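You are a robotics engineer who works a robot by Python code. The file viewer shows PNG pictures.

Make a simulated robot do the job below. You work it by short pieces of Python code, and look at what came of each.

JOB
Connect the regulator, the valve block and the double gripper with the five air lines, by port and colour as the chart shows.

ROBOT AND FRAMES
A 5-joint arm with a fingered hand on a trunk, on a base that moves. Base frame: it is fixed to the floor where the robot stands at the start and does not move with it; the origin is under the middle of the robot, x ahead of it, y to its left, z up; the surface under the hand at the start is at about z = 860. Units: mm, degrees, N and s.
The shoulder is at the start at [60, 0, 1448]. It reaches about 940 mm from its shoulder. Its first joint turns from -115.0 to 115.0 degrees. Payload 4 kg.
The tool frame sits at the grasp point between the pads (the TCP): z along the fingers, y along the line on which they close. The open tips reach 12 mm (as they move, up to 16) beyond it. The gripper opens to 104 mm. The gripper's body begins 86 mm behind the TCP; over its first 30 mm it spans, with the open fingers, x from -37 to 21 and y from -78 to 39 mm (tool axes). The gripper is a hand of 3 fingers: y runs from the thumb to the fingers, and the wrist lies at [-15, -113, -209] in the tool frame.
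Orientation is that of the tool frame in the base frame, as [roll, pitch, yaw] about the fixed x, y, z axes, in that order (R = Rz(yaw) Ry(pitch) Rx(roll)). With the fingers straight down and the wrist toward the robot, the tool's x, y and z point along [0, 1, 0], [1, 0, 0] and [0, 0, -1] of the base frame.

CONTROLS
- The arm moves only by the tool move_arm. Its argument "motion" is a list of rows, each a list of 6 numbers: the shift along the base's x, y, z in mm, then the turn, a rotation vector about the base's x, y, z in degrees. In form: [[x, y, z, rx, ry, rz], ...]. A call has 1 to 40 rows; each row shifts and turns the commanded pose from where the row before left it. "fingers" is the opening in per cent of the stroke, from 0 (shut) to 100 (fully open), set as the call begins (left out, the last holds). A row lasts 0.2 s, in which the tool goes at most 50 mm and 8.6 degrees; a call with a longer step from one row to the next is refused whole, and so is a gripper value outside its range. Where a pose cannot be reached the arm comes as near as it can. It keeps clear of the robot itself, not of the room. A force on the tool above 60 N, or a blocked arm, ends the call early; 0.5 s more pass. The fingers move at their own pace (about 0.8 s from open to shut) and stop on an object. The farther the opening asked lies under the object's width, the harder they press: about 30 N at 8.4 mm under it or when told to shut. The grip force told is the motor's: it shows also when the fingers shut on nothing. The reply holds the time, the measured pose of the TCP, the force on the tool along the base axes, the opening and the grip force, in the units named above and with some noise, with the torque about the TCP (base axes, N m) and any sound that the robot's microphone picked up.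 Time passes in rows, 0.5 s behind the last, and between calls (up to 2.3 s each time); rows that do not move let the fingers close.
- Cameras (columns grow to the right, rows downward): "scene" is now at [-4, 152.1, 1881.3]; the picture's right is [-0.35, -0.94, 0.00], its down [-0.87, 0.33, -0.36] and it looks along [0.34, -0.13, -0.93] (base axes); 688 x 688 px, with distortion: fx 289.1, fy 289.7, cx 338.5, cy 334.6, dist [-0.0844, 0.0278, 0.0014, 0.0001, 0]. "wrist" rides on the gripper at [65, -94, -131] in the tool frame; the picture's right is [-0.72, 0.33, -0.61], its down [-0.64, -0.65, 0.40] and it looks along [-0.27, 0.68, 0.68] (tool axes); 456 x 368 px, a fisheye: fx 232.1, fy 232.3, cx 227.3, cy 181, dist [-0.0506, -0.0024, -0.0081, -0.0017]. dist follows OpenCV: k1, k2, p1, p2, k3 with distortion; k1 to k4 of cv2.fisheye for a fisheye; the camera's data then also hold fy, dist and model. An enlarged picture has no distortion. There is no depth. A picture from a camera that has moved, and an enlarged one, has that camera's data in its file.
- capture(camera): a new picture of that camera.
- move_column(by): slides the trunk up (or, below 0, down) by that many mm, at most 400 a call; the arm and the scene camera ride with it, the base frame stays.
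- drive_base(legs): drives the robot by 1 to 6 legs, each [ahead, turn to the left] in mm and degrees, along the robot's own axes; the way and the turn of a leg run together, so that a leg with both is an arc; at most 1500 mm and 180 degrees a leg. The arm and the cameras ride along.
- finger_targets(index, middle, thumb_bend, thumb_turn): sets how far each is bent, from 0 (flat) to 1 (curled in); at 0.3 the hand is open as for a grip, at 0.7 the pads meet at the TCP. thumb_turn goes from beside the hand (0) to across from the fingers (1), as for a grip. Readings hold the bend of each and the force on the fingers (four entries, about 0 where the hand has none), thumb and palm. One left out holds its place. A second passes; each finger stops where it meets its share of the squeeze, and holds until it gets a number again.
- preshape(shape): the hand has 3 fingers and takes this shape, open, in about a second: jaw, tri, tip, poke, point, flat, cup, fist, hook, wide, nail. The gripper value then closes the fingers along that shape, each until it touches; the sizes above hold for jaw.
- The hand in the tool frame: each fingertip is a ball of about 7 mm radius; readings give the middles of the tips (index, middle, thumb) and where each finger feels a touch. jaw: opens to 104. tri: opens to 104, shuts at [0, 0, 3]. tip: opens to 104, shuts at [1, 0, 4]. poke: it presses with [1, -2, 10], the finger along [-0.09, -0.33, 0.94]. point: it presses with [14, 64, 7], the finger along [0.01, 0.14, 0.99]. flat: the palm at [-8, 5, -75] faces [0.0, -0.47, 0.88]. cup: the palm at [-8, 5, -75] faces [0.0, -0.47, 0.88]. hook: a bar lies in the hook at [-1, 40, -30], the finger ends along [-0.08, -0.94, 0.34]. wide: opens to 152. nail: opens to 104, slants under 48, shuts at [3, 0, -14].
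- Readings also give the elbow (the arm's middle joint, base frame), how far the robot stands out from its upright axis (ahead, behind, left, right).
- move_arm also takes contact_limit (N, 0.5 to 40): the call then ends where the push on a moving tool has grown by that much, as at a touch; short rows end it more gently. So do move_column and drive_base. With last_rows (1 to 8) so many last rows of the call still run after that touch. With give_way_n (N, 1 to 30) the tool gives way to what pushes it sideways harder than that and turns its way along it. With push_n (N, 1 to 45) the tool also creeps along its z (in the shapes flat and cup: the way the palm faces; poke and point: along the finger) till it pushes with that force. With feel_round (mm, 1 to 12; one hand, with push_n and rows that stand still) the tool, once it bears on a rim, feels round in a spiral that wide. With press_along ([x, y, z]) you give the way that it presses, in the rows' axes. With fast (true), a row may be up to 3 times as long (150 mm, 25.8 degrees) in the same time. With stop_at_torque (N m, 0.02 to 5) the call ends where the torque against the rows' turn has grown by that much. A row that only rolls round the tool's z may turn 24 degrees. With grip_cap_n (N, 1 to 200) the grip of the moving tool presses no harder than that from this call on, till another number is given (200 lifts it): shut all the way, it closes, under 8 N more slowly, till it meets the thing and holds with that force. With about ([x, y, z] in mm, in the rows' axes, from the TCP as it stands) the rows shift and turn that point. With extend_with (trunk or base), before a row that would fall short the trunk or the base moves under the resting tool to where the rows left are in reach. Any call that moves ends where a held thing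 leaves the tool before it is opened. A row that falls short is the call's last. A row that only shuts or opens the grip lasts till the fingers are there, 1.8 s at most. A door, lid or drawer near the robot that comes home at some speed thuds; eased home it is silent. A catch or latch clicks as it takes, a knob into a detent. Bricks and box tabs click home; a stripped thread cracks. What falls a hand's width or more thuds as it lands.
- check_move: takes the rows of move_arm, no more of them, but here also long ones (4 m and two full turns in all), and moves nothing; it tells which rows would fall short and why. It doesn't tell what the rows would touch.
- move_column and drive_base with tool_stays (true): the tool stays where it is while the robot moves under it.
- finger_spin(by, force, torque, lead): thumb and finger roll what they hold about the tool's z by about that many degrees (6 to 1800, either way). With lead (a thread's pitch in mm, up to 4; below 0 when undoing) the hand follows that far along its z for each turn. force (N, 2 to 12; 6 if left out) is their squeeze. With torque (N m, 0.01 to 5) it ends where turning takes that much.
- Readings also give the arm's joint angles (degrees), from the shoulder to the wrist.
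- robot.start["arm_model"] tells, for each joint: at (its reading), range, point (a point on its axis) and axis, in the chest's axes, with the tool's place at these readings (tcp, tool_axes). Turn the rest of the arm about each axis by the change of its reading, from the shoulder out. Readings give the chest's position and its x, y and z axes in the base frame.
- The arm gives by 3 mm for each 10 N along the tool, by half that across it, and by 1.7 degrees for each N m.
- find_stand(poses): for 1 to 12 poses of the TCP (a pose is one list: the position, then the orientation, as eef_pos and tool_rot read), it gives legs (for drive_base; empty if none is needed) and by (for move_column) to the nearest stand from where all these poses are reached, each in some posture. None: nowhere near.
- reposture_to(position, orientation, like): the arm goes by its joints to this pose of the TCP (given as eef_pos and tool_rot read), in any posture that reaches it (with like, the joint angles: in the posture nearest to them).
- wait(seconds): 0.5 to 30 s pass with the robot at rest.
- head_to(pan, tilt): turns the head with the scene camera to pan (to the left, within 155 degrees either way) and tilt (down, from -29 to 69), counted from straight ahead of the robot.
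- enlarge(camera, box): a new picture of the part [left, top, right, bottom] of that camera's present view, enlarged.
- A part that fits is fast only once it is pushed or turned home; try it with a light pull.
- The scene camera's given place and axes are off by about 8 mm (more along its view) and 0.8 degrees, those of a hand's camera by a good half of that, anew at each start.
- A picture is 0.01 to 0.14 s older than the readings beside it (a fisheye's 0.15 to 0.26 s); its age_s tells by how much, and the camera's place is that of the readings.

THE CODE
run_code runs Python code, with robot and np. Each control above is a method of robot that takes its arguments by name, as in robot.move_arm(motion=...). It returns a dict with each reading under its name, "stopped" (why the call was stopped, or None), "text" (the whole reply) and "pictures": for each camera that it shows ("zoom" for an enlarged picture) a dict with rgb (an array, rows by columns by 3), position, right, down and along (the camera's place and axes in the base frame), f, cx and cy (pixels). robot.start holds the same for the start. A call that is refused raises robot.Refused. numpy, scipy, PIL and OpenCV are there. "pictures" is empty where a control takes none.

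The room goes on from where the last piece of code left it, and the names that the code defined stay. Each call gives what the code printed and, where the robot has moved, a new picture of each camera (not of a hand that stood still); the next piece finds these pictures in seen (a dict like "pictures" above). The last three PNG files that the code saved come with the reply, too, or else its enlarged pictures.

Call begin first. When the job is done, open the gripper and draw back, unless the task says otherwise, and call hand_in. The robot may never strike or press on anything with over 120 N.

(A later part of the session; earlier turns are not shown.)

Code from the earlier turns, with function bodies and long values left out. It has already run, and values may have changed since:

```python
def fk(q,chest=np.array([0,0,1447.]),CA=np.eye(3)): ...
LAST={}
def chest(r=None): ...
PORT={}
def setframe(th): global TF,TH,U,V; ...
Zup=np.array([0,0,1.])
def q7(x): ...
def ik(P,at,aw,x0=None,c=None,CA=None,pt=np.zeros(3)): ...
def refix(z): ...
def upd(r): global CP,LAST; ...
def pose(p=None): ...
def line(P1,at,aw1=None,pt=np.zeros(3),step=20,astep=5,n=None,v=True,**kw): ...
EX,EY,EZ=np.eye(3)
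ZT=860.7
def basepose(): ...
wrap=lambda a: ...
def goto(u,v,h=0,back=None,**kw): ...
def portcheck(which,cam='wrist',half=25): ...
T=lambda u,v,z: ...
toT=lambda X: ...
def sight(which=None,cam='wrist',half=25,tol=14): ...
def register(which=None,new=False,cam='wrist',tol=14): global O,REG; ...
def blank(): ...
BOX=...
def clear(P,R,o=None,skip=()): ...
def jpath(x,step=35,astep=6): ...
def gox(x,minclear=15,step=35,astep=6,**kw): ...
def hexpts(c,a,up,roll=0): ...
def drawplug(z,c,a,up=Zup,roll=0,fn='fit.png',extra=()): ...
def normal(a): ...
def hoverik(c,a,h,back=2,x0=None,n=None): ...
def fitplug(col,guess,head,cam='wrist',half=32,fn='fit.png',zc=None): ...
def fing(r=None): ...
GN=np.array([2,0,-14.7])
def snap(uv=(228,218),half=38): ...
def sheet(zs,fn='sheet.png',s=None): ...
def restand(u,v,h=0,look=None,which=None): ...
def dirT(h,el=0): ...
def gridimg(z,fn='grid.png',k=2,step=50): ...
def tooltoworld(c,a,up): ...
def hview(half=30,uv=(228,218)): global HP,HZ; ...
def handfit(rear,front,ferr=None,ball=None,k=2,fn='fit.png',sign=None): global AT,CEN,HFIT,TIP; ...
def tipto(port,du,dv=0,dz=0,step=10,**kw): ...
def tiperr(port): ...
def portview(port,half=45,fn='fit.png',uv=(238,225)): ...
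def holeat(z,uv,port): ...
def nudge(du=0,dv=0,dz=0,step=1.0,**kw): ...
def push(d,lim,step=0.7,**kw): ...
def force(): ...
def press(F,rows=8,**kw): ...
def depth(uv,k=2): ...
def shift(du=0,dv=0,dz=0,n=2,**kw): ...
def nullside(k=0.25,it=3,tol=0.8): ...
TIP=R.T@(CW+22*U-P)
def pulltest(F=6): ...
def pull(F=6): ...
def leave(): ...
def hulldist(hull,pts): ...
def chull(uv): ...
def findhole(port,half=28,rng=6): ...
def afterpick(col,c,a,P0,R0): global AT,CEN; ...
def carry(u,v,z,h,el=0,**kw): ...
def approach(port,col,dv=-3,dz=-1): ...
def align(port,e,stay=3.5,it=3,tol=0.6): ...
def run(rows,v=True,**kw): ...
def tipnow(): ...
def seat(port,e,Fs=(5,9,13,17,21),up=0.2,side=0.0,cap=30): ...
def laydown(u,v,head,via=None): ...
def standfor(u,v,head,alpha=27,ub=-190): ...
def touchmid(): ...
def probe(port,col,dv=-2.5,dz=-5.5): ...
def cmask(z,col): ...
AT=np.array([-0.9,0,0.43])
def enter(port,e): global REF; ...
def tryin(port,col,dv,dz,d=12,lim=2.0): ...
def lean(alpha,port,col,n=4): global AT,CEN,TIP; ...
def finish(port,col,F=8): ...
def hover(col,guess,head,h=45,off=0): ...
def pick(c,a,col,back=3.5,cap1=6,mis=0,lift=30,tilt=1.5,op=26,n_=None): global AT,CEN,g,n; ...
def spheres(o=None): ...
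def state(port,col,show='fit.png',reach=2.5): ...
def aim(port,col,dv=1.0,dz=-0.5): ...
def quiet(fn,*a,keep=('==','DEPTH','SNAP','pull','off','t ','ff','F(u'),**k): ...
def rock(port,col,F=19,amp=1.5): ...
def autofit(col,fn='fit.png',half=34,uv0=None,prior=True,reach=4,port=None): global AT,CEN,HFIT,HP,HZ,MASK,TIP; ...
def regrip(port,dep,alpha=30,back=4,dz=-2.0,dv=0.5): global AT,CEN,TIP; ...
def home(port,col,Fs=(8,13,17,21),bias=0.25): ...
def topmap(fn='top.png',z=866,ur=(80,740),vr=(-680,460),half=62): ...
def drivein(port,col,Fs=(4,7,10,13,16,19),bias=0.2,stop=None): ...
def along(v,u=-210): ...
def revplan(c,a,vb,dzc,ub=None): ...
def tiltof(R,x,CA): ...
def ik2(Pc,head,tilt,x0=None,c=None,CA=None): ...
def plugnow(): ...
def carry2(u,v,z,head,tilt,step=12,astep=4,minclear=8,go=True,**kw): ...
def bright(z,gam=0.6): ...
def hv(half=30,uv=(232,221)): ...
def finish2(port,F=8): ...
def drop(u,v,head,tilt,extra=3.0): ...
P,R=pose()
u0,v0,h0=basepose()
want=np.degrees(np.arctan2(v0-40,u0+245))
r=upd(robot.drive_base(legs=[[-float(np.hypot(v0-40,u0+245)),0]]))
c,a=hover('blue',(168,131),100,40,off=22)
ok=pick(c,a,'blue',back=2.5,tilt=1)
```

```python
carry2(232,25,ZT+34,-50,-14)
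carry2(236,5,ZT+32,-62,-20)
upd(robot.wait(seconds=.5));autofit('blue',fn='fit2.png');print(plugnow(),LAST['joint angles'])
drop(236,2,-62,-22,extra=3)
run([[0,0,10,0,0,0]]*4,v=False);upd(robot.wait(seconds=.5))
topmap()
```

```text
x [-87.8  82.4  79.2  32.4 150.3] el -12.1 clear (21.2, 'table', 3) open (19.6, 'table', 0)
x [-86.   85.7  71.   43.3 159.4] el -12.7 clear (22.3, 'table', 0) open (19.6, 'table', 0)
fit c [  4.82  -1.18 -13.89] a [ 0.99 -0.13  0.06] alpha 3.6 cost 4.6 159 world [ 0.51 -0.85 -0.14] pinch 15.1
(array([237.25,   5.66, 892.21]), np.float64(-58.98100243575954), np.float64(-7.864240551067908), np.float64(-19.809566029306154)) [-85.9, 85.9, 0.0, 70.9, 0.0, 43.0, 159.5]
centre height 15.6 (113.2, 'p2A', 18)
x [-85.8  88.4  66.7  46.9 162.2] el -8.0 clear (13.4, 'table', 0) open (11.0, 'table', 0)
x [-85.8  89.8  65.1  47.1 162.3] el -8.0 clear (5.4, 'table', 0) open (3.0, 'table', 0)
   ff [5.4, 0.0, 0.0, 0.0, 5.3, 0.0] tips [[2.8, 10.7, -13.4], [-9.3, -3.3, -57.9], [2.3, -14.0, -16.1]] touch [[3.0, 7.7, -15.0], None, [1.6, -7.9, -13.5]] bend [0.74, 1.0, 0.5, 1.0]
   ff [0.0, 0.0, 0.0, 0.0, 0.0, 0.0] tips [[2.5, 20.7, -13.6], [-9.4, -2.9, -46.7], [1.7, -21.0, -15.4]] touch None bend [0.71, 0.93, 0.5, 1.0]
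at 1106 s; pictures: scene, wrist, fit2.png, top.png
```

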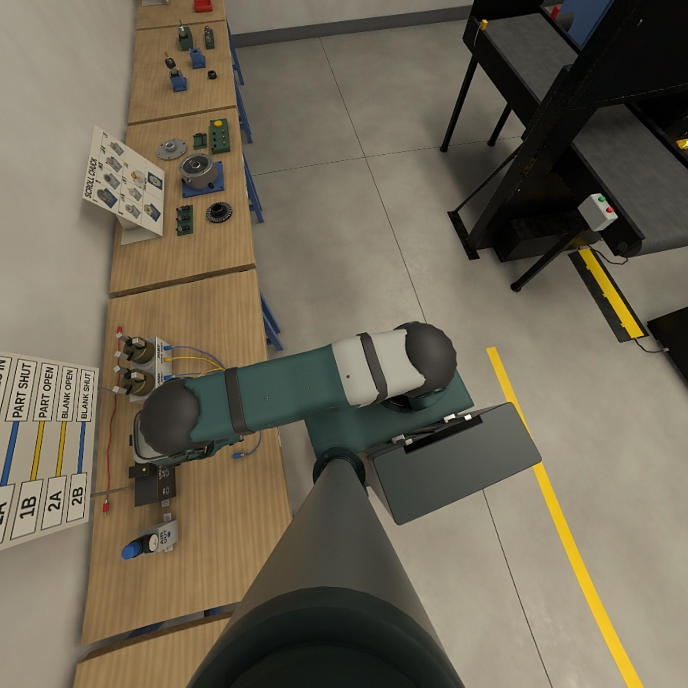

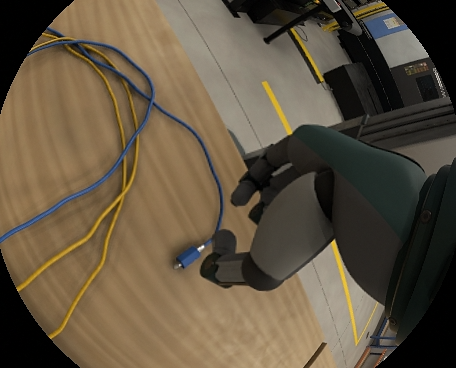

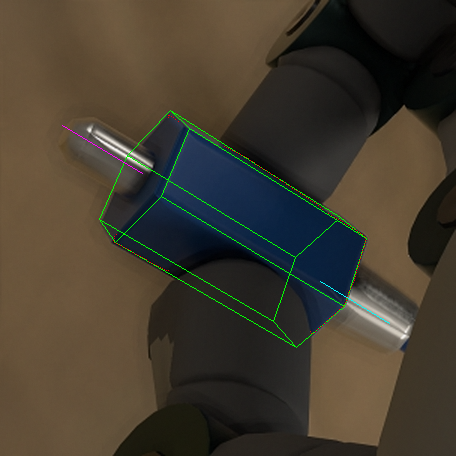

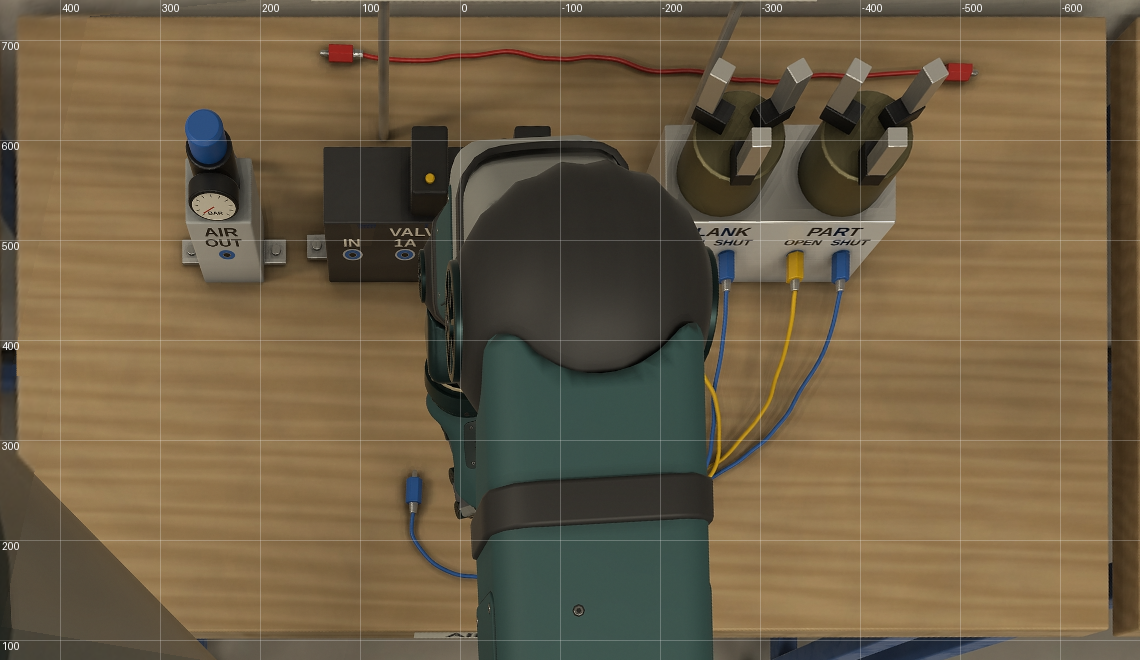

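```python
gox([-85,58,120,-35,0],v=False)
u0,v0,h0=basepose();want=np.degrees(np.arctan2(-468-v0,-182-u0));print(want,h0)
r=upd(robot.drive_base(legs=[[0,float(want-h0)],[float(np.hypot(-468-v0,-182-u0)),0]] if abs(want-h0)>.6 else [[float(np.hypot(-468-v0,-182-u0)),0]]));print(r['stopped'],np.round(basepose(),1))
r=upd(robot.drive_base(legs=[[0,float(-45-basepose()[2])]]));print(r['stopped'],np.round(basepose(),1))
gox([-85,54,112,-35,0],v=False);print(toT(pose()[0]),clear(pose()[0]-90*Zup,pose()[1]))
if clear(pose()[0]-90*Zup,pose()[1])[0]>40: r=upd(robot.move_column(by=-90))
upd(robot.wait(seconds=.5))
register(['AIR','IN','1A'],new=True,tol=22);print(np.round(basepose(),1))
c,a=hover('blue',(249,47),-3,45)
```

```text
-83.3531293016802 -82.41500235625395
None [-180.3 -473.1  -83.2]
None [-179.2 -473.1  -44.7]
[ 288.14 -132.85 1090.44] (139.9, 'table', 9)
before [('AIR', [-2.2, 1.1]), ('IN', [-1.9, 1.3]), ('1A', [-1.8, 1.3])]
shift [1.84 0.27 0.16] res [0.06 0.06 0.09]
[-182.5 -470.5  -44.9]
blue u,v,head [245.48  48.21  -2.56] rms 0.52
alpha 27.6 clear (167.7, 'p1B', 4)
at 1124 s; pictures: scene, wrist, fit.png
```

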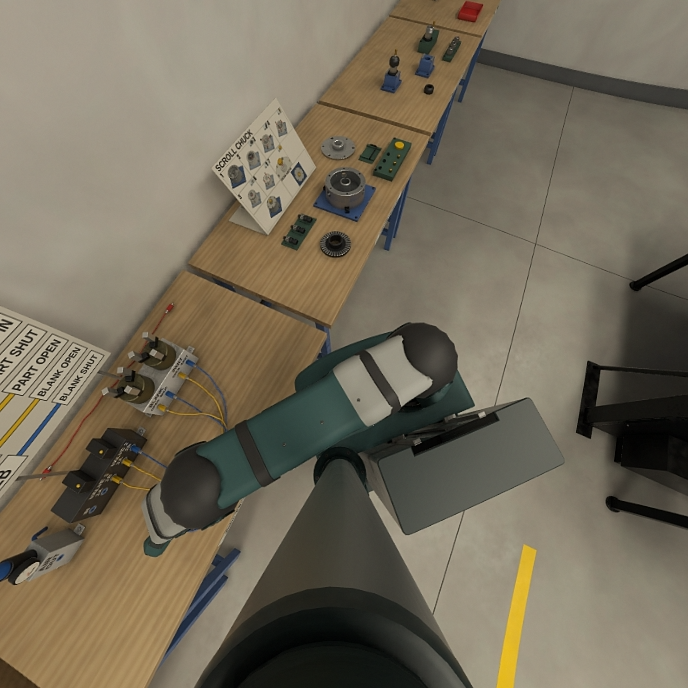

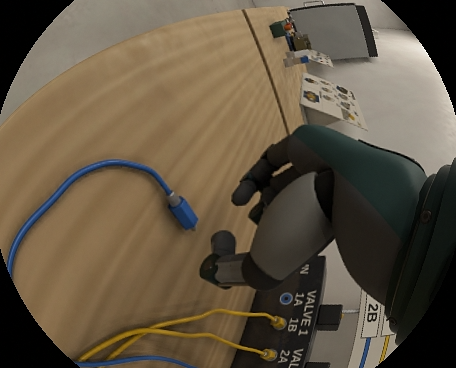

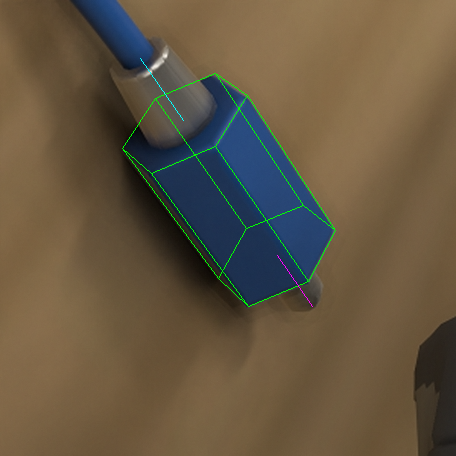

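```python
a=dirT(-3.5)
ok=pick(c,a,'blue',back=4,tilt=1)
if ok:
    carry(280,58,ZT+45,0)
    r=upd(robot.drive_base(legs=[[0,60]],tool_stays=True));print(r['stopped'],np.round(basepose(),1),plugnow())
    if not r['stopped']:
        r=upd(robot.drive_base(legs=[[0,63]],tool_stays=True));print(r['stopped'],np.round(basepose(),1),plugnow())
    fing()
```

```text
ff [1.9, 0.0, 0.0, 0.0, 1.7, 0.0] tips [[2.4, 21.3, -14.1], [-9.4, -2.9, -46.7], [0.4, -20.8, -15.0]] touch [[6.0, 16.6, -6.4], None, [7.6, -16.1, -7.5]] bend [0.71, 0.93, 0.5, 1.0]
err [-0.79  2.87  1.04] axis [-0.89  0.    0.45]
   ff [7.2, 0.0, 0.1, 0.1, 5.7, 0.1] tips [[4.4, 12.4, -14.1], [-9.4, -3.2, -57.4], [2.8, -13.6, -14.9]] touch [[4.7, 6.1, -10.9], None, [4.4, -9.4, -13.0]] bend [0.74, 1.0, 0.5, 1.0]
   ff [3.1, 0.0, 0.0, 0.0, 2.9, 0.0] tips [[3.5, 12.2, -13.3], [-8.9, -4.3, -53.9], [3.3, -15.3, -15.3]] touch [[4.8, 7.3, -12.2], None, [4.4, -9.0, -12.9]] bend [0.74, 0.98, 0.5, 1.0]
fit c [ -0.69  -0.89 -10.24] a [-0.89 -0.01  0.46] alpha 27.2 cost 2.3 126 world [ 1.   -0.07 -0.01] pinch 17.5
None [-182.6 -470.4    0.1] (array([281.01,  57.7 , 906.94]), np.float64(-0.2335309294457657), np.float64(0.2772254197587518), np.float64(37.819189605067606))
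None [-182.7 -470.5   16.9] (array([279.09,  58.58, 907.41]), np.float64(-0.8492790411751006), np.float64(0.4399881917142436), np.float64(37.709671689461075))
   ff [2.4, 0.0, 0.1, 0.0, 2.3, 0.1] tips [[3.1, 10.9, -12.5], [-8.9, -4.3, -53.9], [3.3, -15.3, -15.3]] touch [[5.0, 6.6, -12.4], None, [2.4, -9.2, -12.0]] bend [0.74, 0.98, 0.5, 1.0]
at 1144 s; pictures: scene, wrist, fit2.png
```

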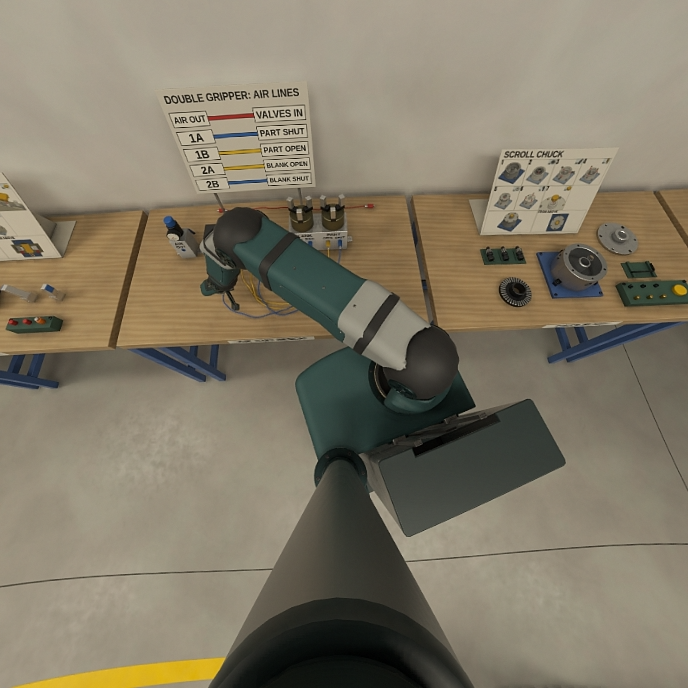

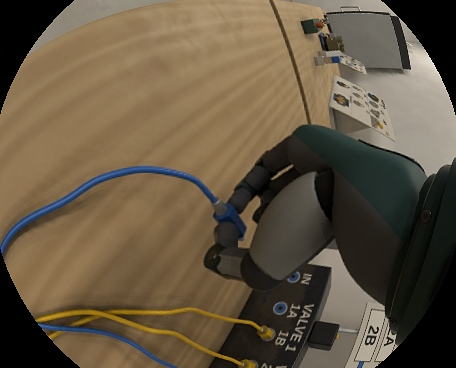

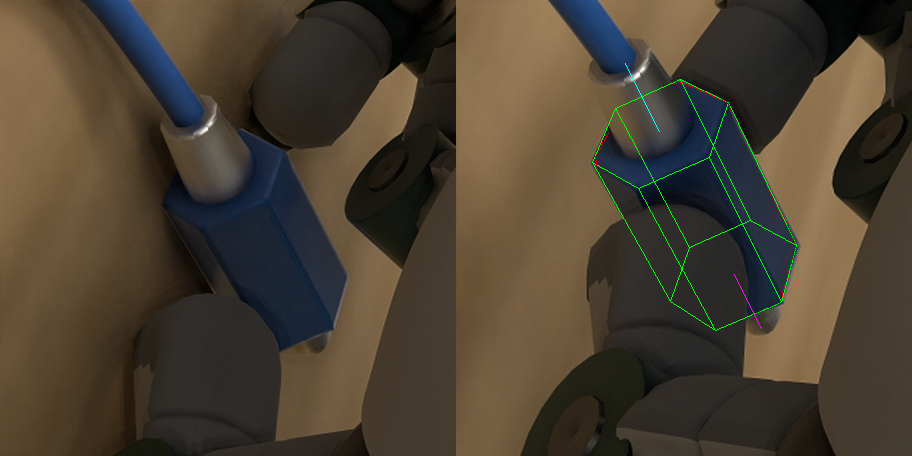

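```python
print(r['text'])
```

```text
clock: 1144.4
eef_pos: [259.8, 131.1, 898.1]
tool_rot: [-170.4, 27.2, -160.3]
contact_force: [0.1, -0.7, 0.4]
ft_torque: [0.01, 0.01, 0.02]
opening: 11.1
gripper_force: 3.2
shape: nail
bend: [0.74, 0.98, 0.5, 1.0]
finger forces: [2.4, 0.0, 0.1, 0.0, 2.3, 0.1]
fingertips: [[3.1, 10.9, -12.5], [-8.9, -4.3, -53.9], [3.3, -15.3, -15.3]]
touch: [[5.0, 6.6, -12.4], -, [2.4, -9.2, -12.0]]
joint angles: [-35.7, 75.0, 0.0, 76.8, 0.0, -9.7, -48.4]
elbow: [125.9, -154.1, 1399.3]
trunk travel left (down, up): [-862.0, 128.0]
robot x, y, heading: [-49.0, -500.1, 32.4]
stands out: [621.0, 286.0, 433.0, 326.0]
chest position: [-48.4, -502.7, 1349.5]
chest axes: [[0.8435, 0.5371, 0.0], [-0.5371, 0.8435, -0.0002], [-0.0001, 0.0002, 1.0]]
head pan, tilt: [-20.5, 68.8]
stops so far: 1
cut short: leg 1
at 1144 s; pictures: none, as the robot has not moved
```

```python
def stay(ahead,turn,relevel):
    for i in range(8):
        b0=np.array(basepose())
        r=upd(robot.drive_base(legs=[[float(ahead),float(turn)]],tool_stays=True));b1=np.array(basepose())
        ahead-=np.sign(ahead)*np.hypot(*(b1-b0)[:2]);turn-=wrap(b1[2]-b0[2]) if turn else 0
        print(r['stopped'],b1.round(1),'left',round(ahead),round(turn),'cut' if 'cut short' in r['text'] else '')
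        if r['stopped']: return False
        relevel()
        if 'cut short' not in r['text'] or (abs(ahead)<10 and abs(turn)<2): return True
rl=lambda:carry(280,58,ZT+45,0)
rl()
if stay(0,61,rl): stay(190,0,rl)
fing();upd(robot.wait(seconds=.5));autofit('blue',fn='fit.png');print(plugnow())
```

```text
None [-182.7 -470.5   30.7] left 0 47 cut
None [-182.7 -470.6   43.3] left 0 34 cut
None [-182.7 -470.7   55.4] left 0 22 cut
None [-182.6 -470.7   69. ] left 0 9 cut
None [-182.7 -470.7   77.7] left 0 0 
None [-179.7 -449.    77.7] left 168 0 cut
None [-174.6 -424.2   77.7] left 142 0 cut
None [-170.9 -405.4   77.7] left 124 0 cut
None [-164.6 -381.4   77.7] left 99 0 cut
None [-161.7 -359.4   77.7] left 77 0 cut
None [-156.1 -339.8   77.7] left 57 0 cut
None [-151.9 -318.9   77.7] left 36 0 cut
None [-147.3 -300.1   77.7] left 16 0 cut
   ff [2.1, 0.1, 0.2, 0.1, 2.1, 0.0] tips [[3.1, 10.9, -12.5], [-8.9, -4.3, -53.9], [3.3, -15.3, -15.3]] touch [[3.6, 5.5, -11.5], None, [3.0, -8.6, -12.0]] bend [0.74, 0.98, 0.5, 1.0]
fit c [ -0.27  -1.65 -10.01] a [-0.95  0.03  0.3 ] alpha 17.3 cost 6.2 156 world [0.98 0.1  0.14] pinch 16.2
(array([278.47,  58.72, 905.77]), np.float64(6.006910588000141), np.float64(8.18079919145834), np.float64(26.9913465555816))
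at 1177 s; pictures: scene, wrist, fit.png
```

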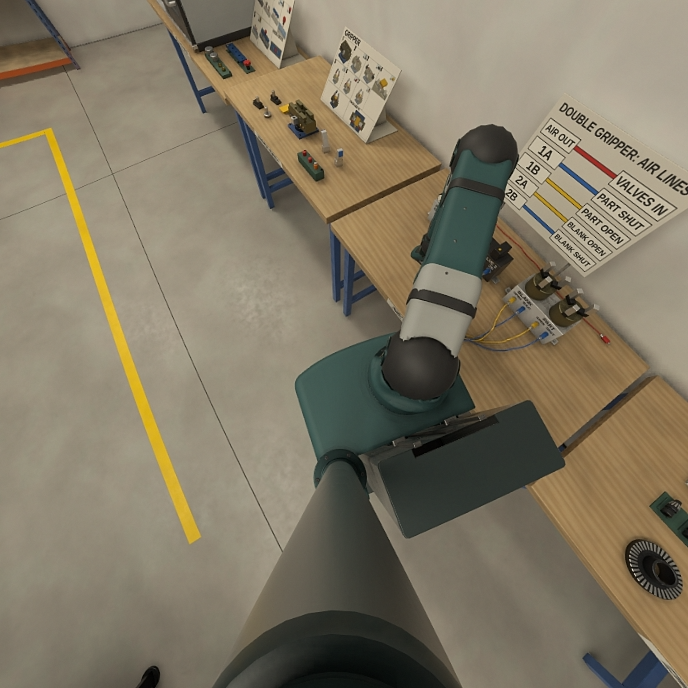

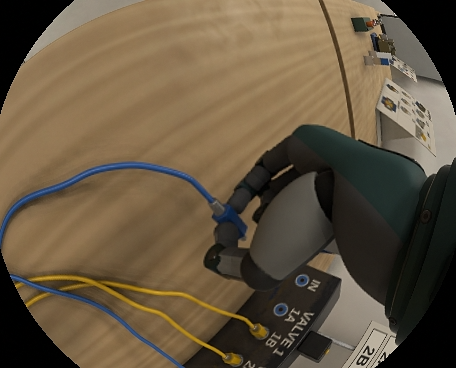

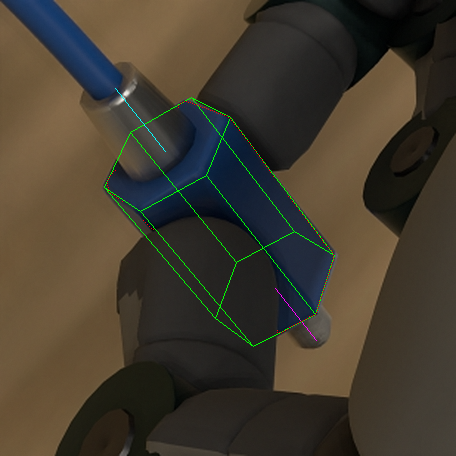

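```python
run([[0]*6]*5,fingers=0,grip_cap_n=6.5,v=False);fing();upd(robot.wait(seconds=.5))
register(['IN','1A'],new=True,tol=22);print(np.round(basepose(),1))
autofit('blue',fn=None)
carry(395,60,917,0);upd(robot.wait(seconds=.5));autofit('blue',fn=None,port='1A')
for d in (2,9):
    x,e=ik(PORT['1A']+d*U,AT,U,pt=TIP);P,R=fk(q7(x),*chest());print(d,'q',x,round(e,2),'clear',clear(P,R,10),clear(P,R,10,skip=('valve',)))
tipto('1A',-8,1,-0.5,step=5,v=False,contact_limit=2);hv()
```

```text
ff [2.1, 0.1, 0.1, 0.0, 2.2, 0.0] tips [[3.1, 10.9, -12.5], [-8.9, -4.3, -53.9], [3.3, -15.3, -15.3]] touch [[4.3, 5.7, -10.9], None, [2.7, -9.4, -12.2]] bend [0.74, 0.98, 0.5, 1.0]
before [('IN', [3.5, -0.5]), ('1A', [3.0, -0.7])]
shift [-2.43  2.16 -0.  ] res [0.21 0.15]
[-145.5 -302.7   77.7]
fit c [ -0.29  -1.68 -10.09] a [-0.95  0.03  0.3 ] alpha 17.2 cost 5.9 155 world [0.98 0.1  0.14] pinch 15.9
fit c [-0.54 -1.39 -9.52] a [-1.    0.07 -0.01] alpha -0.4 cost 8.2 164 world [0.95 0.18 0.24] pinch 14.7
2 q [ 48.25  96.88  20.89  59.72 -57.05] 0.01 clear (-9.9, 'valve', 8) (4.3, 'sol1', 14)
9 q [ 48.54 101.19  12.3   63.4  -57.39] 2.43 clear (-10.0, 'valve', 8) (0.3, 'sol1', 14)
at 1184 s; pictures: scene, wrist, grid.png
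```

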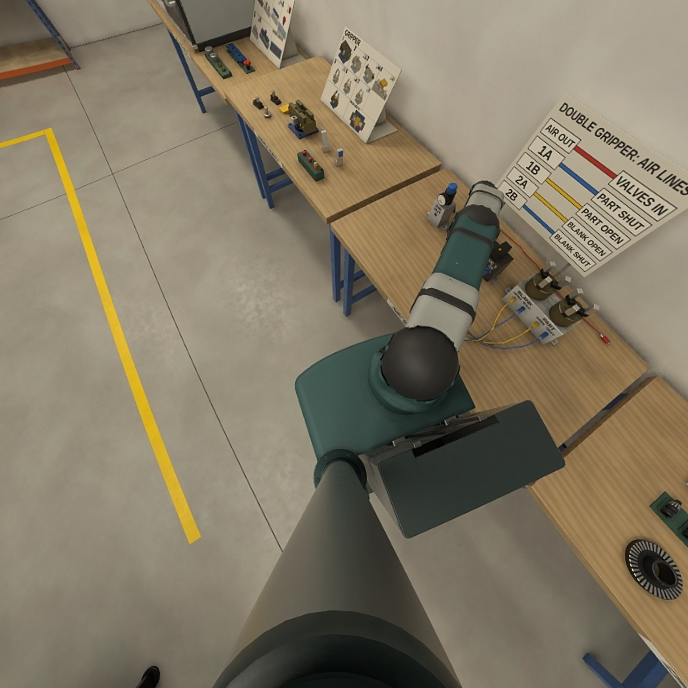

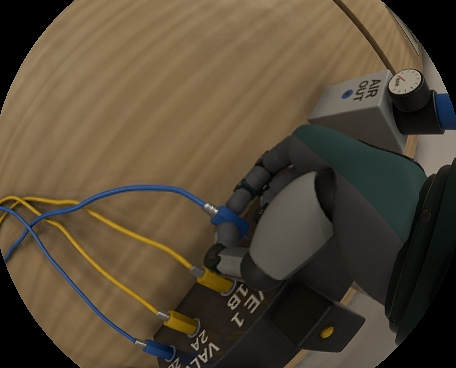

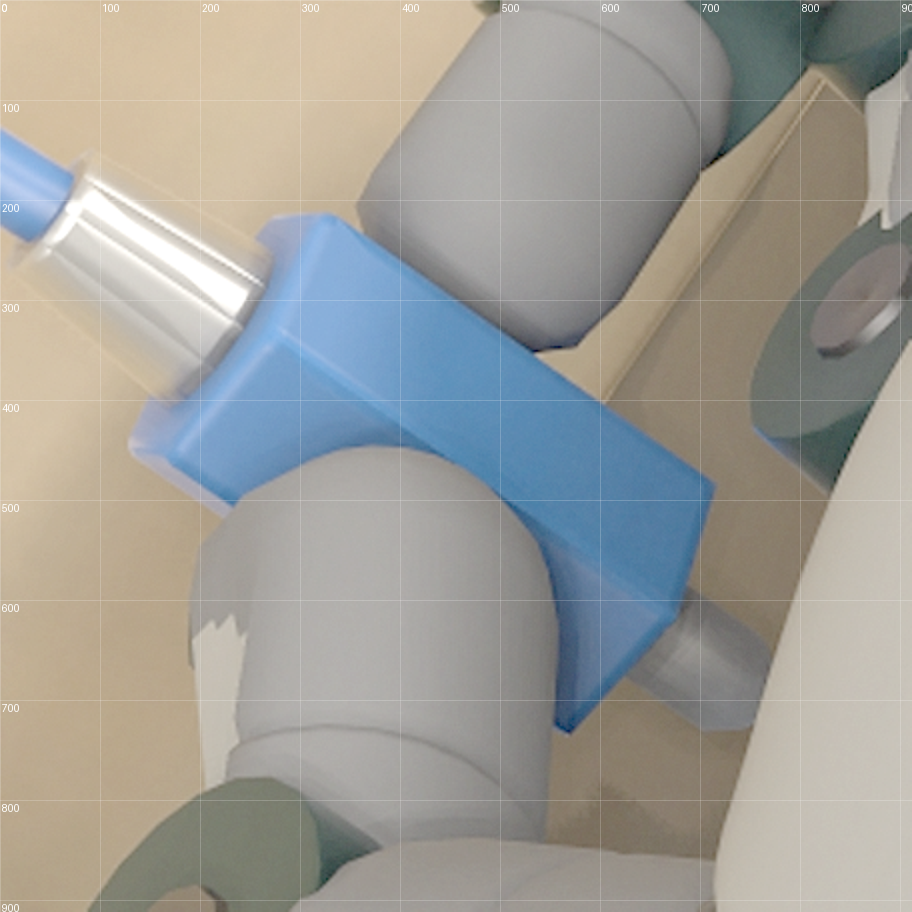

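```python
force()
shift(-60,5,10,n=5,v=False);upd(robot.wait(seconds=.5))
autofit('blue',fn=None,reach=6);autofit('blue',fn='fit.png');print(plugnow())
carry2(345,110,ZT+60,25,10)
carry2(325,155,ZT+50,45,15);fing();force()
upd(robot.wait(seconds=.5));autofit('blue',fn=None,reach=6);autofit('blue',fn='fit2.png');print(plugnow())
topmap()
```

```text
F(u,v,z) [ 0.22 -0.05 -0.26] ff [1.7, 0.0, 0.1, 0.1, 1.9, 0.1]
fit c [-0.69 -1.35 -9.46] a [-0.99 -0.02 -0.14] alpha -7.8 cost 6.7 167 world [0.99 0.01 0.15] pinch 15.2
fit c [-0.65 -1.46 -9.62] a [-0.99 -0.03 -0.16] alpha -9.0 cost 6.5 168 world [0.98 0.01 0.18] pinch 15.2
(array([368.9 ,  61.63, 920.62]), np.float64(0.3075577753352233), np.float64(10.311111624704072), np.float64(2.4411257445679224))
x [ 38.7  73.3  70.1  26.6 -72.6] el 18.0 clear (45.9, 'table', 3) open (41.4, 'table', 3)
x [ 33.8  73.6  72.8  18.6 -87. ] el 23.3 clear (34.3, 'table', 3) open (29.5, 'table', 3)
   ff [1.7, 0.0, 0.0, 0.0, 1.7, 0.1] tips [[2.9, 11.5, -13.5], [-8.9, -4.3, -53.9], [3.1, -15.5, -16.4]] touch [[1.7, 5.1, -10.6], None, [4.2, -9.4, -9.1]] bend [0.74, 0.98, 0.5, 1.0]
F(u,v,z) [-0.17 -0.01 -0.23] ff [1.7, 0.1, 0.0, 0.1, 1.7, 0.0]
fit c [ -0.7   -1.83 -10.25] a [-0.96 -0.12 -0.27] alpha -15.4 cost 8.5 169 world [0.6  0.61 0.52] pinch 15.5
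fit c [ -0.6   -1.85 -10.28] a [-0.95 -0.12 -0.27] alpha -15.9 cost 8.7 168 world [0.6  0.6  0.53] pinch 15.4
(array([322.69, 155.44, 910.87]), np.float64(45.27773904911087), np.float64(31.868097956050843), np.float64(14.960779548242948))
at 1191 s; pictures: scene, wrist, fit.png, fit2.png, top.png
```

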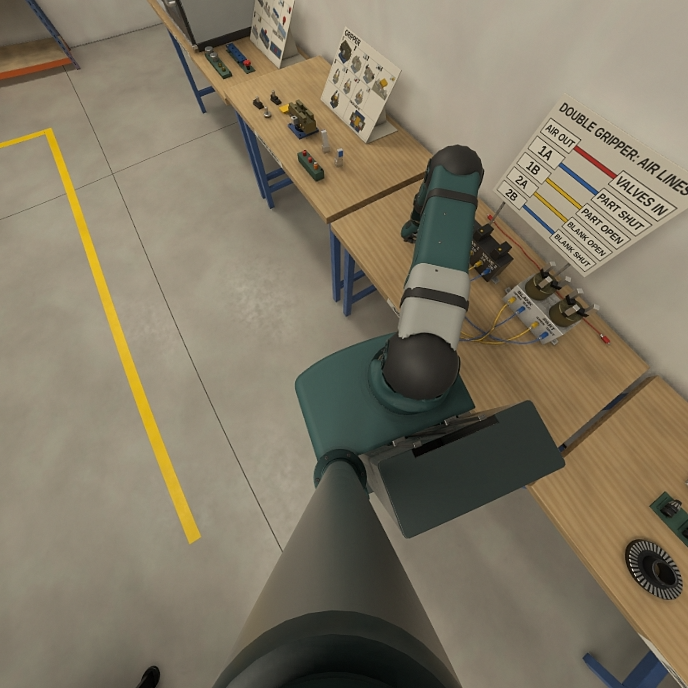

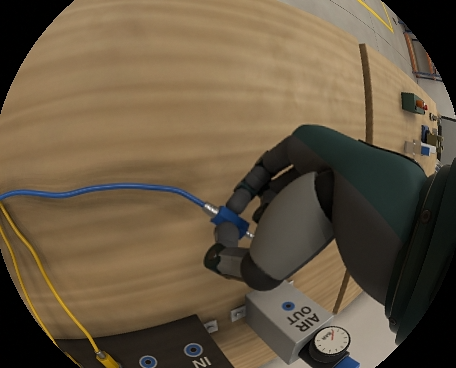

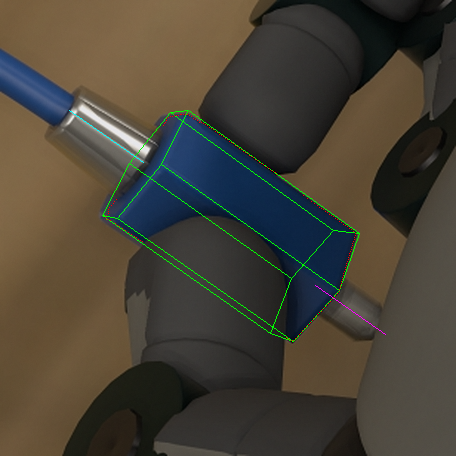

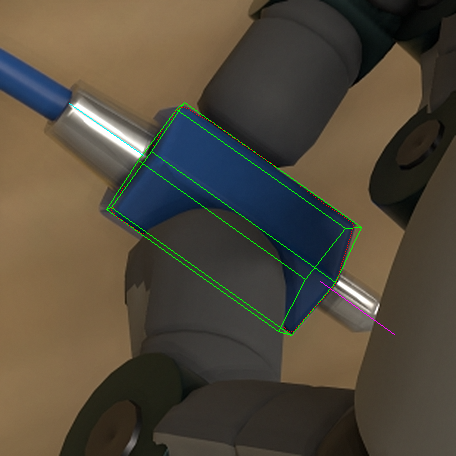

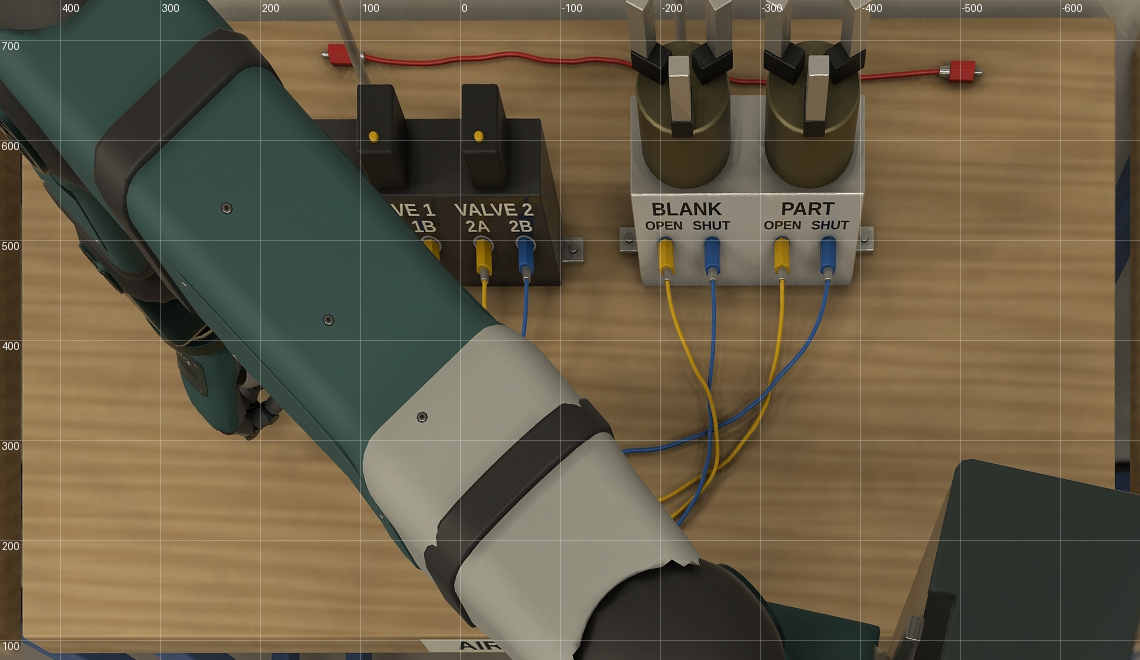

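```python
n=dirT(67);n=n*np.cos(np.radians(1))+Zup*np.sin(np.radians(1))
x,e=ik(T(335,85,ZT+7),EY,n,pt=GN);P,R=fk(q7(x),*chest());print(x,e,'alpha',np.degrees(np.arcsin((R.T@dirT(-23))[2])),clear(P,R,12,skip=('table',)))
line(T(325,125,ZT+38),EY,n,pt=GN,step=8,astep=4,v=False);fing()
line(T(335,85,ZT+30),EY,n,pt=GN,step=8,astep=4,v=False);fing()
zs=[bright(snap((232,221),34),.8)]
r=line(T(335,85,ZT+14),EY,n,pt=GN,step=1.5,v=False,contact_limit=3);fing();upd(robot.wait(seconds=.5));zs.append(bright(snap((232,221),34),.8))
r=line(T(335,85,ZT+10),EY,n,pt=GN,step=1.0,v=False,contact_limit=3);fing();upd(robot.wait(seconds=.5));zs.append(bright(snap((232,221),34),.8))
sheet(zs,'fit.png',400)
```

```text
[ 42.13  76.87  93.93 -36.82 -40.75] 0.008409700393030104 alpha 28.023329629797132 (96.6, 'p1B', 4)
   ff [1.8, 0.0, 0.0, 0.0, 1.9, 0.0] tips [[2.9, 11.5, -13.5], [-8.9, -4.3, -53.9], [3.1, -15.5, -16.4]] touch [[1.3, 5.2, -9.6], None, [5.4, -9.4, -10.8]] bend [0.74, 0.98, 0.5, 1.0]
   ff [2.1, 0.1, 0.0, 0.0, 2.2, 0.0] tips [[2.9, 11.5, -13.5], [-8.9, -4.3, -53.9], [3.1, -15.5, -16.4]] touch [[0.7, 5.0, -10.2], None, [1.0, -9.1, -9.9]] bend [0.74, 0.98, 0.5, 1.0]
   ff [2.4, 0.0, 0.1, 0.0, 2.2, 0.0] tips [[2.6, 9.7, -14.3], [-8.9, -4.3, -53.9], [3.1, -15.5, -16.4]] touch [[2.1, 5.1, -9.9], None, [0.2, -9.3, -9.7]] bend [0.74, 0.98, 0.5, 1.0]
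t 1201.8 T [340.91  80.34 859.36] F [-0.19  0.05  2.6 ] open 9.9 grip 4.2 STOP stopped in row 5: the force on the tool changed by as much as was aske
   ff [4.8, 0.1, 0.0, 0.0, 4.6, 0.1] tips [[3.7, 11.5, -14.1], [-8.6, -3.8, -55.3], [2.0, -14.2, -14.9]] touch [[2.8, 6.2, -9.5], None, [2.8, -9.8, -10.8]] bend [0.74, 0.98, 0.5, 1.0]
at 1202 s; pictures: scene, wrist, fit.png
```

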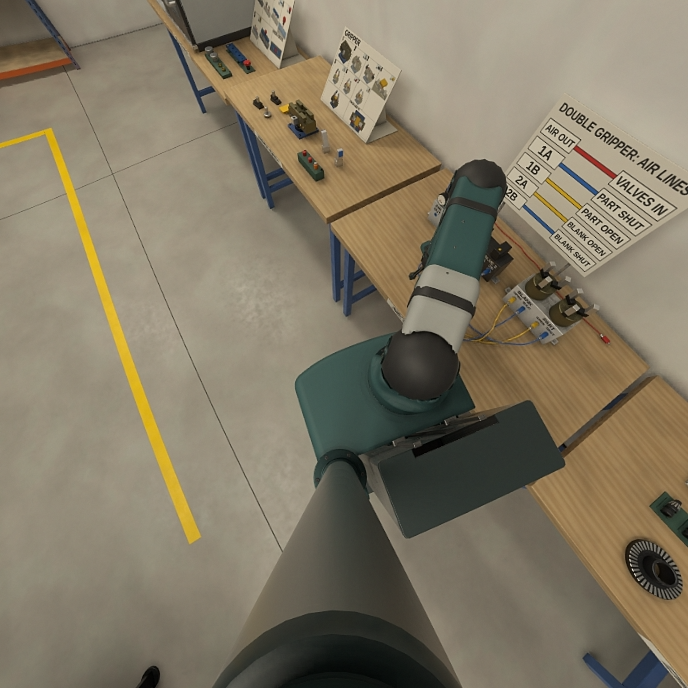

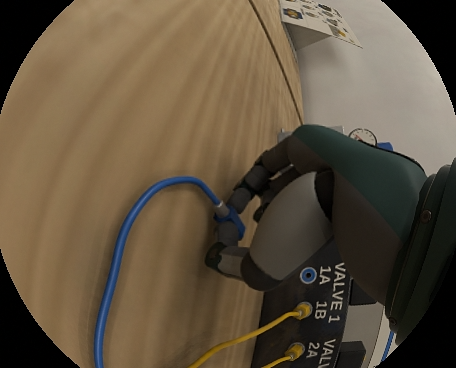

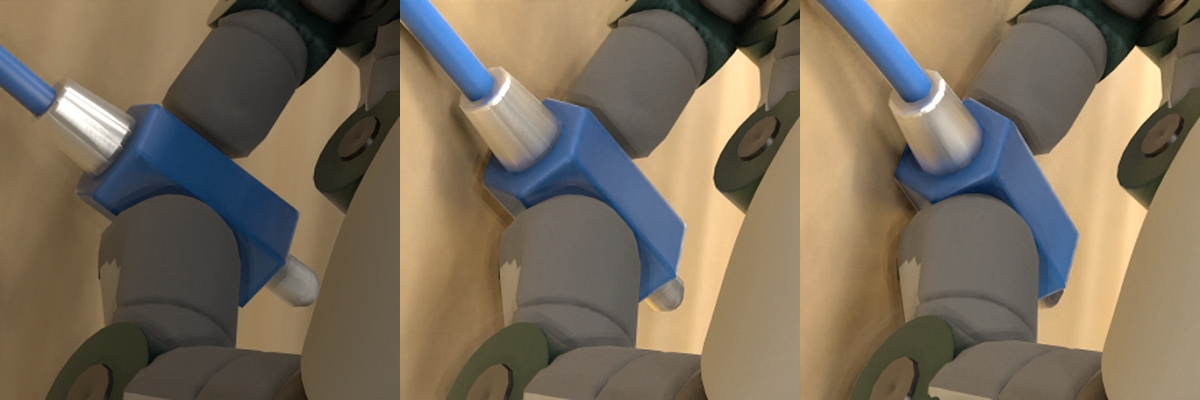

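```python
run([[0]*6]*7,fingers=0,push_n=5,press_along=[0,0,-1],grip_cap_n=2.5,v=False);fing()
run([[0]*6]*8,fingers=0,push_n=3,press_along=[0,0,-1],grip_cap_n=9,v=False);fing()
P,R=pose();AT=R.T@dirT(-23);AT[1]=0;AT/=np.linalg.norm(AT);CEN=np.array([3.3,-2,-12.5])+3.5*AT
zs=[autofit('blue',fn=None)]
r=line(P+[0,0,30],EY,step=6,v=False);fing();upd(robot.wait(seconds=.5));zs.append(autofit('blue',fn=None));sheet(zs,'fit.png',456)
```

```text
ff [4.4, 0.0, 0.0, 0.1, 5.9, 0.0] tips [[2.9, 10.3, -14.0], [-9.1, -2.8, -53.3], [2.0, -14.2, -14.9]] touch [[2.6, 5.2, -11.4], None, [1.9, -9.9, -12.0]] bend [0.74, 0.97, 0.5, 1.0]
   ff [10.0, 0.0, 0.0, 0.1, 10.1, 0.0] tips [[2.8, 10.7, -13.7], [-8.2, -3.6, -57.6], [2.0, -14.2, -14.9]] touch [[1.8, 6.3, -10.1], None, [1.4, -8.7, -9.5]] bend [0.74, 1.0, 0.5, 1.0]
fit c [-2.05 -0.94 -8.28] a [-0.89  0.06  0.45] alpha 26.9 cost 2.7 145 world [ 0.94 -0.34  0.02] pinch 15.9
   ff [3.1, 0.0, 0.1, 0.1, 3.4, 0.0] tips [[3.0, 10.9, -14.5], [-8.9, -3.3, -56.8], [3.0, -14.7, -15.5]] touch [[2.7, 6.2, -11.2], None, [2.3, -9.2, -10.6]] bend [0.74, 0.99, 0.5, 1.0]
fit c [-1.01 -1.56 -9.49] a [-0.94  0.06  0.34] alpha 20.0 cost 4.2 145 world [ 0.93 -0.33  0.14] pinch 15.9
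at 1208 s; pictures: scene, wrist, fit.png
```

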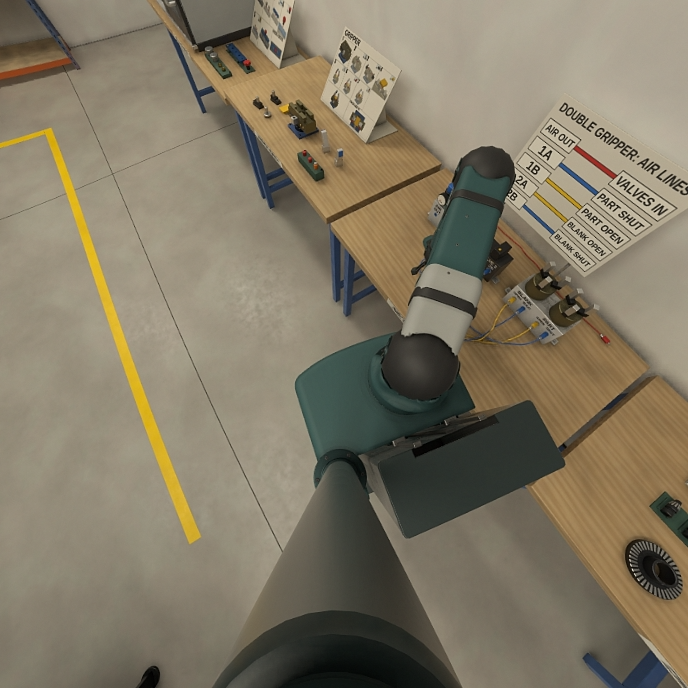

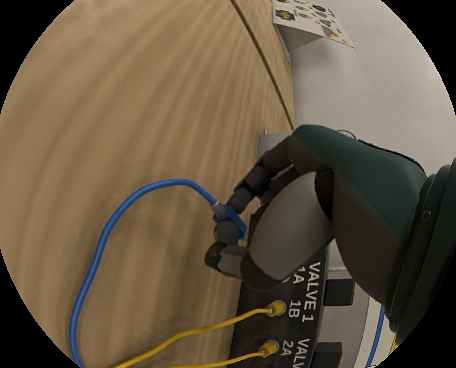

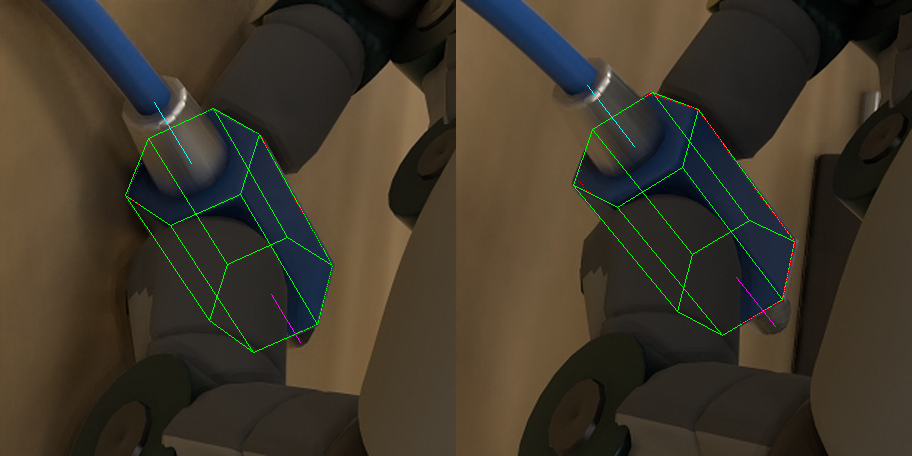

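```python
def okpose(port,d,lim=1.0):
    x,e=ik(PORT[port]+d*U,AT,U,pt=TIP);P,R=fk(q7(x),*chest());cl=clear(P,R,10);print('depth',d,'q',x.round(0),round(e,2),'clear',cl);return e<.5 and cl[0]>lim
carry(385,62,912,-8);upd(robot.wait(seconds=.5));autofit('blue',fn='fit.png',port='1A');fing()
if okpose('1A',3):
    tipto('1A',-7,0.5,-0.5,step=8,v=False,contact_limit=2);upd(robot.wait(seconds=.5));autofit('blue',fn=None,port='1A')
    e,I,b=findhole('1A',rng=6);I.save('fit.png')
hv()
```

```text
fit c [-0.41 -1.97 -9.84] a [-0.96  0.09  0.26] alpha 15.1 cost 3.3 152 world [ 1.   -0.07  0.06] pinch 15.2
   ff [3.0, 0.0, 0.0, 0.0, 3.0, 0.0] tips [[3.3, 10.4, -13.9], [-8.9, -3.3, -56.8], [3.0, -14.7, -15.5]] touch [[3.9, 4.2, -11.2], None, [1.5, -9.5, -10.0]] bend [0.74, 0.99, 0.5, 1.0]
depth 3 q [ 48.  79.  60.  24. -64.] 0.01 clear (-0.3, 'valve', 6)
at 1210 s; pictures: scene, wrist, fit.png, grid.png
```

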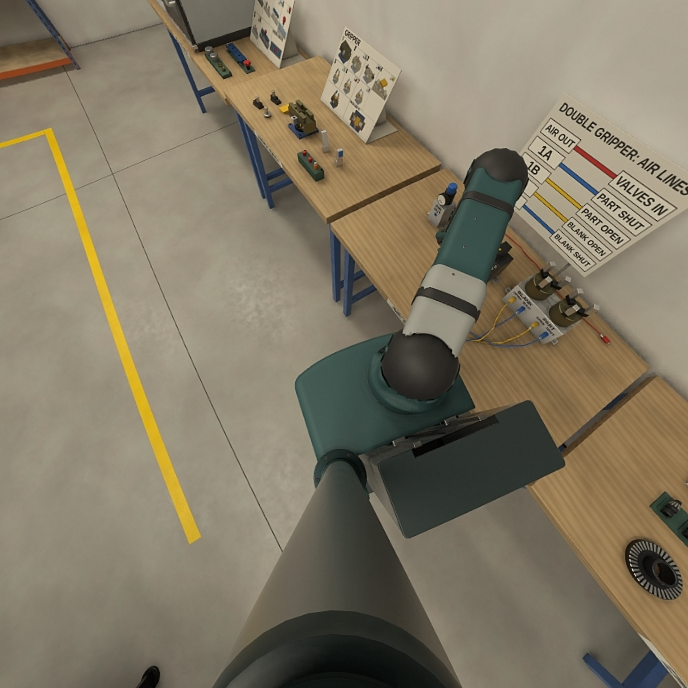

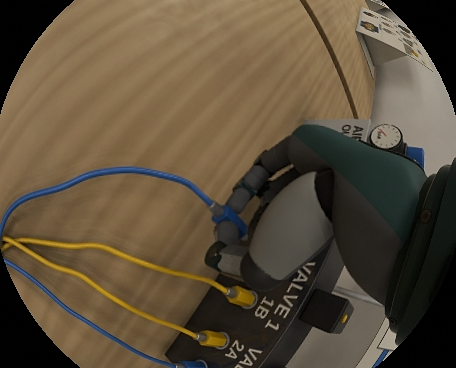

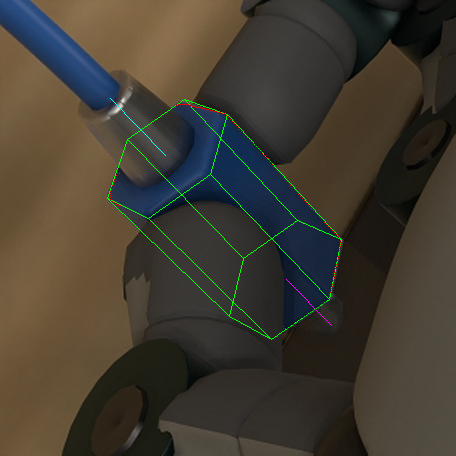

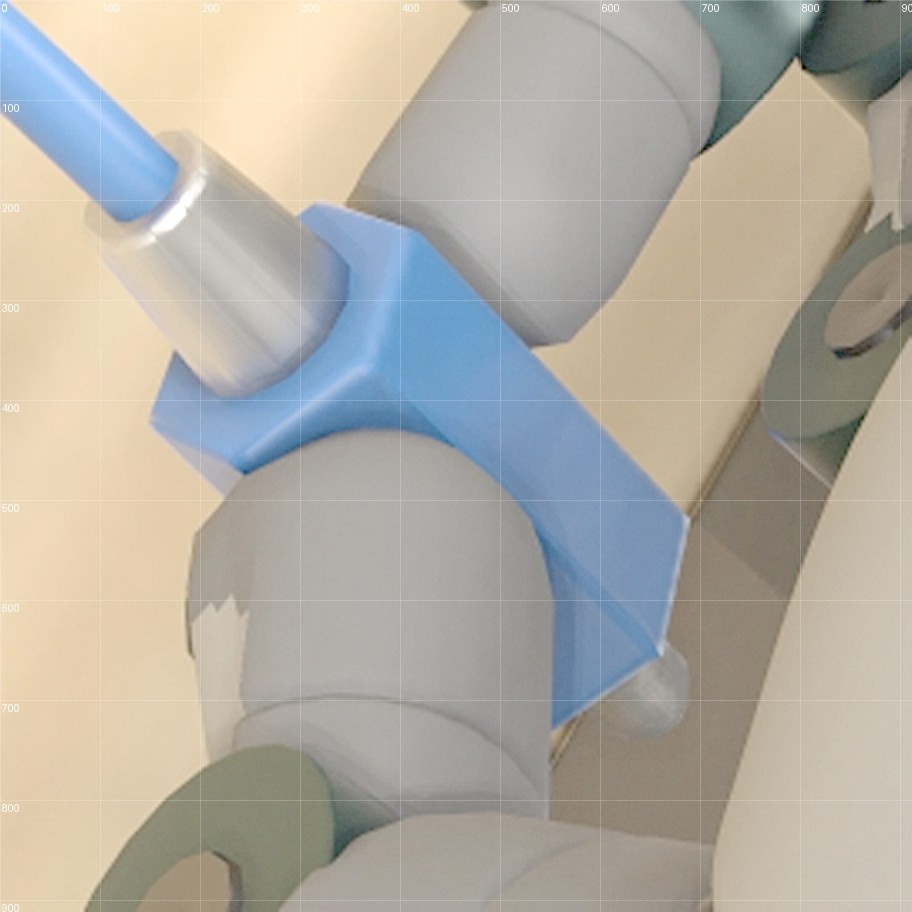

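```python
handfit({0:(318,202),1:(418,231),2:(371,368),3:(240,463),4:(150,417)},{1:(690,519),2:(662,654)},ferr=(145,190),fn=None)
def AH(al,y=0.03): 
    v=np.array([-np.cos(np.radians(al)),y,np.sin(np.radians(al))]);return v/np.linalg.norm(v)
def tipto2(port,du,dv,dz,al,step=8,**kw):
    x,e=ik(PORT[port]+du*U,AH(al),U,pt=TIP);P,R=fk(q7(x),*chest());cl=clear(P,R,10);print('clear',cl,'plug axis',(R@AT)@TF)
    assert cl[0]>1 and e<.5
    return line(PORT[port]+du*U+dv*V+dz*Zup,AH(al),U,pt=TIP,step=step,astep=3,**kw)
tipto2('1A',-6,0,-0.5,23,v=False,contact_limit=2);hv()
```

```text
centre [-0.8  -1.38 -9.14] axis [-0.97  0.07  0.22] tip [-22.21   0.23  -4.32] res [ 3.2 -1.4 -1.7 -0.5  1.2 -1.8 -2.   0.3  0.3  2.7 -0.4 -0.2 -1.2 -0.3  0.7  1.1 -1.3 -0.   0.1] sd [0.4  0.56 0.7 ] [0.53 0.62]
world axis [ 0.99 -0.07  0.11] tip T [407.12  58.26 913.62]
clear (2.2, 'p1B', 9) plug axis [0.98 0.12 0.14]
at 1213 s; pictures: scene, wrist, grid.png
```

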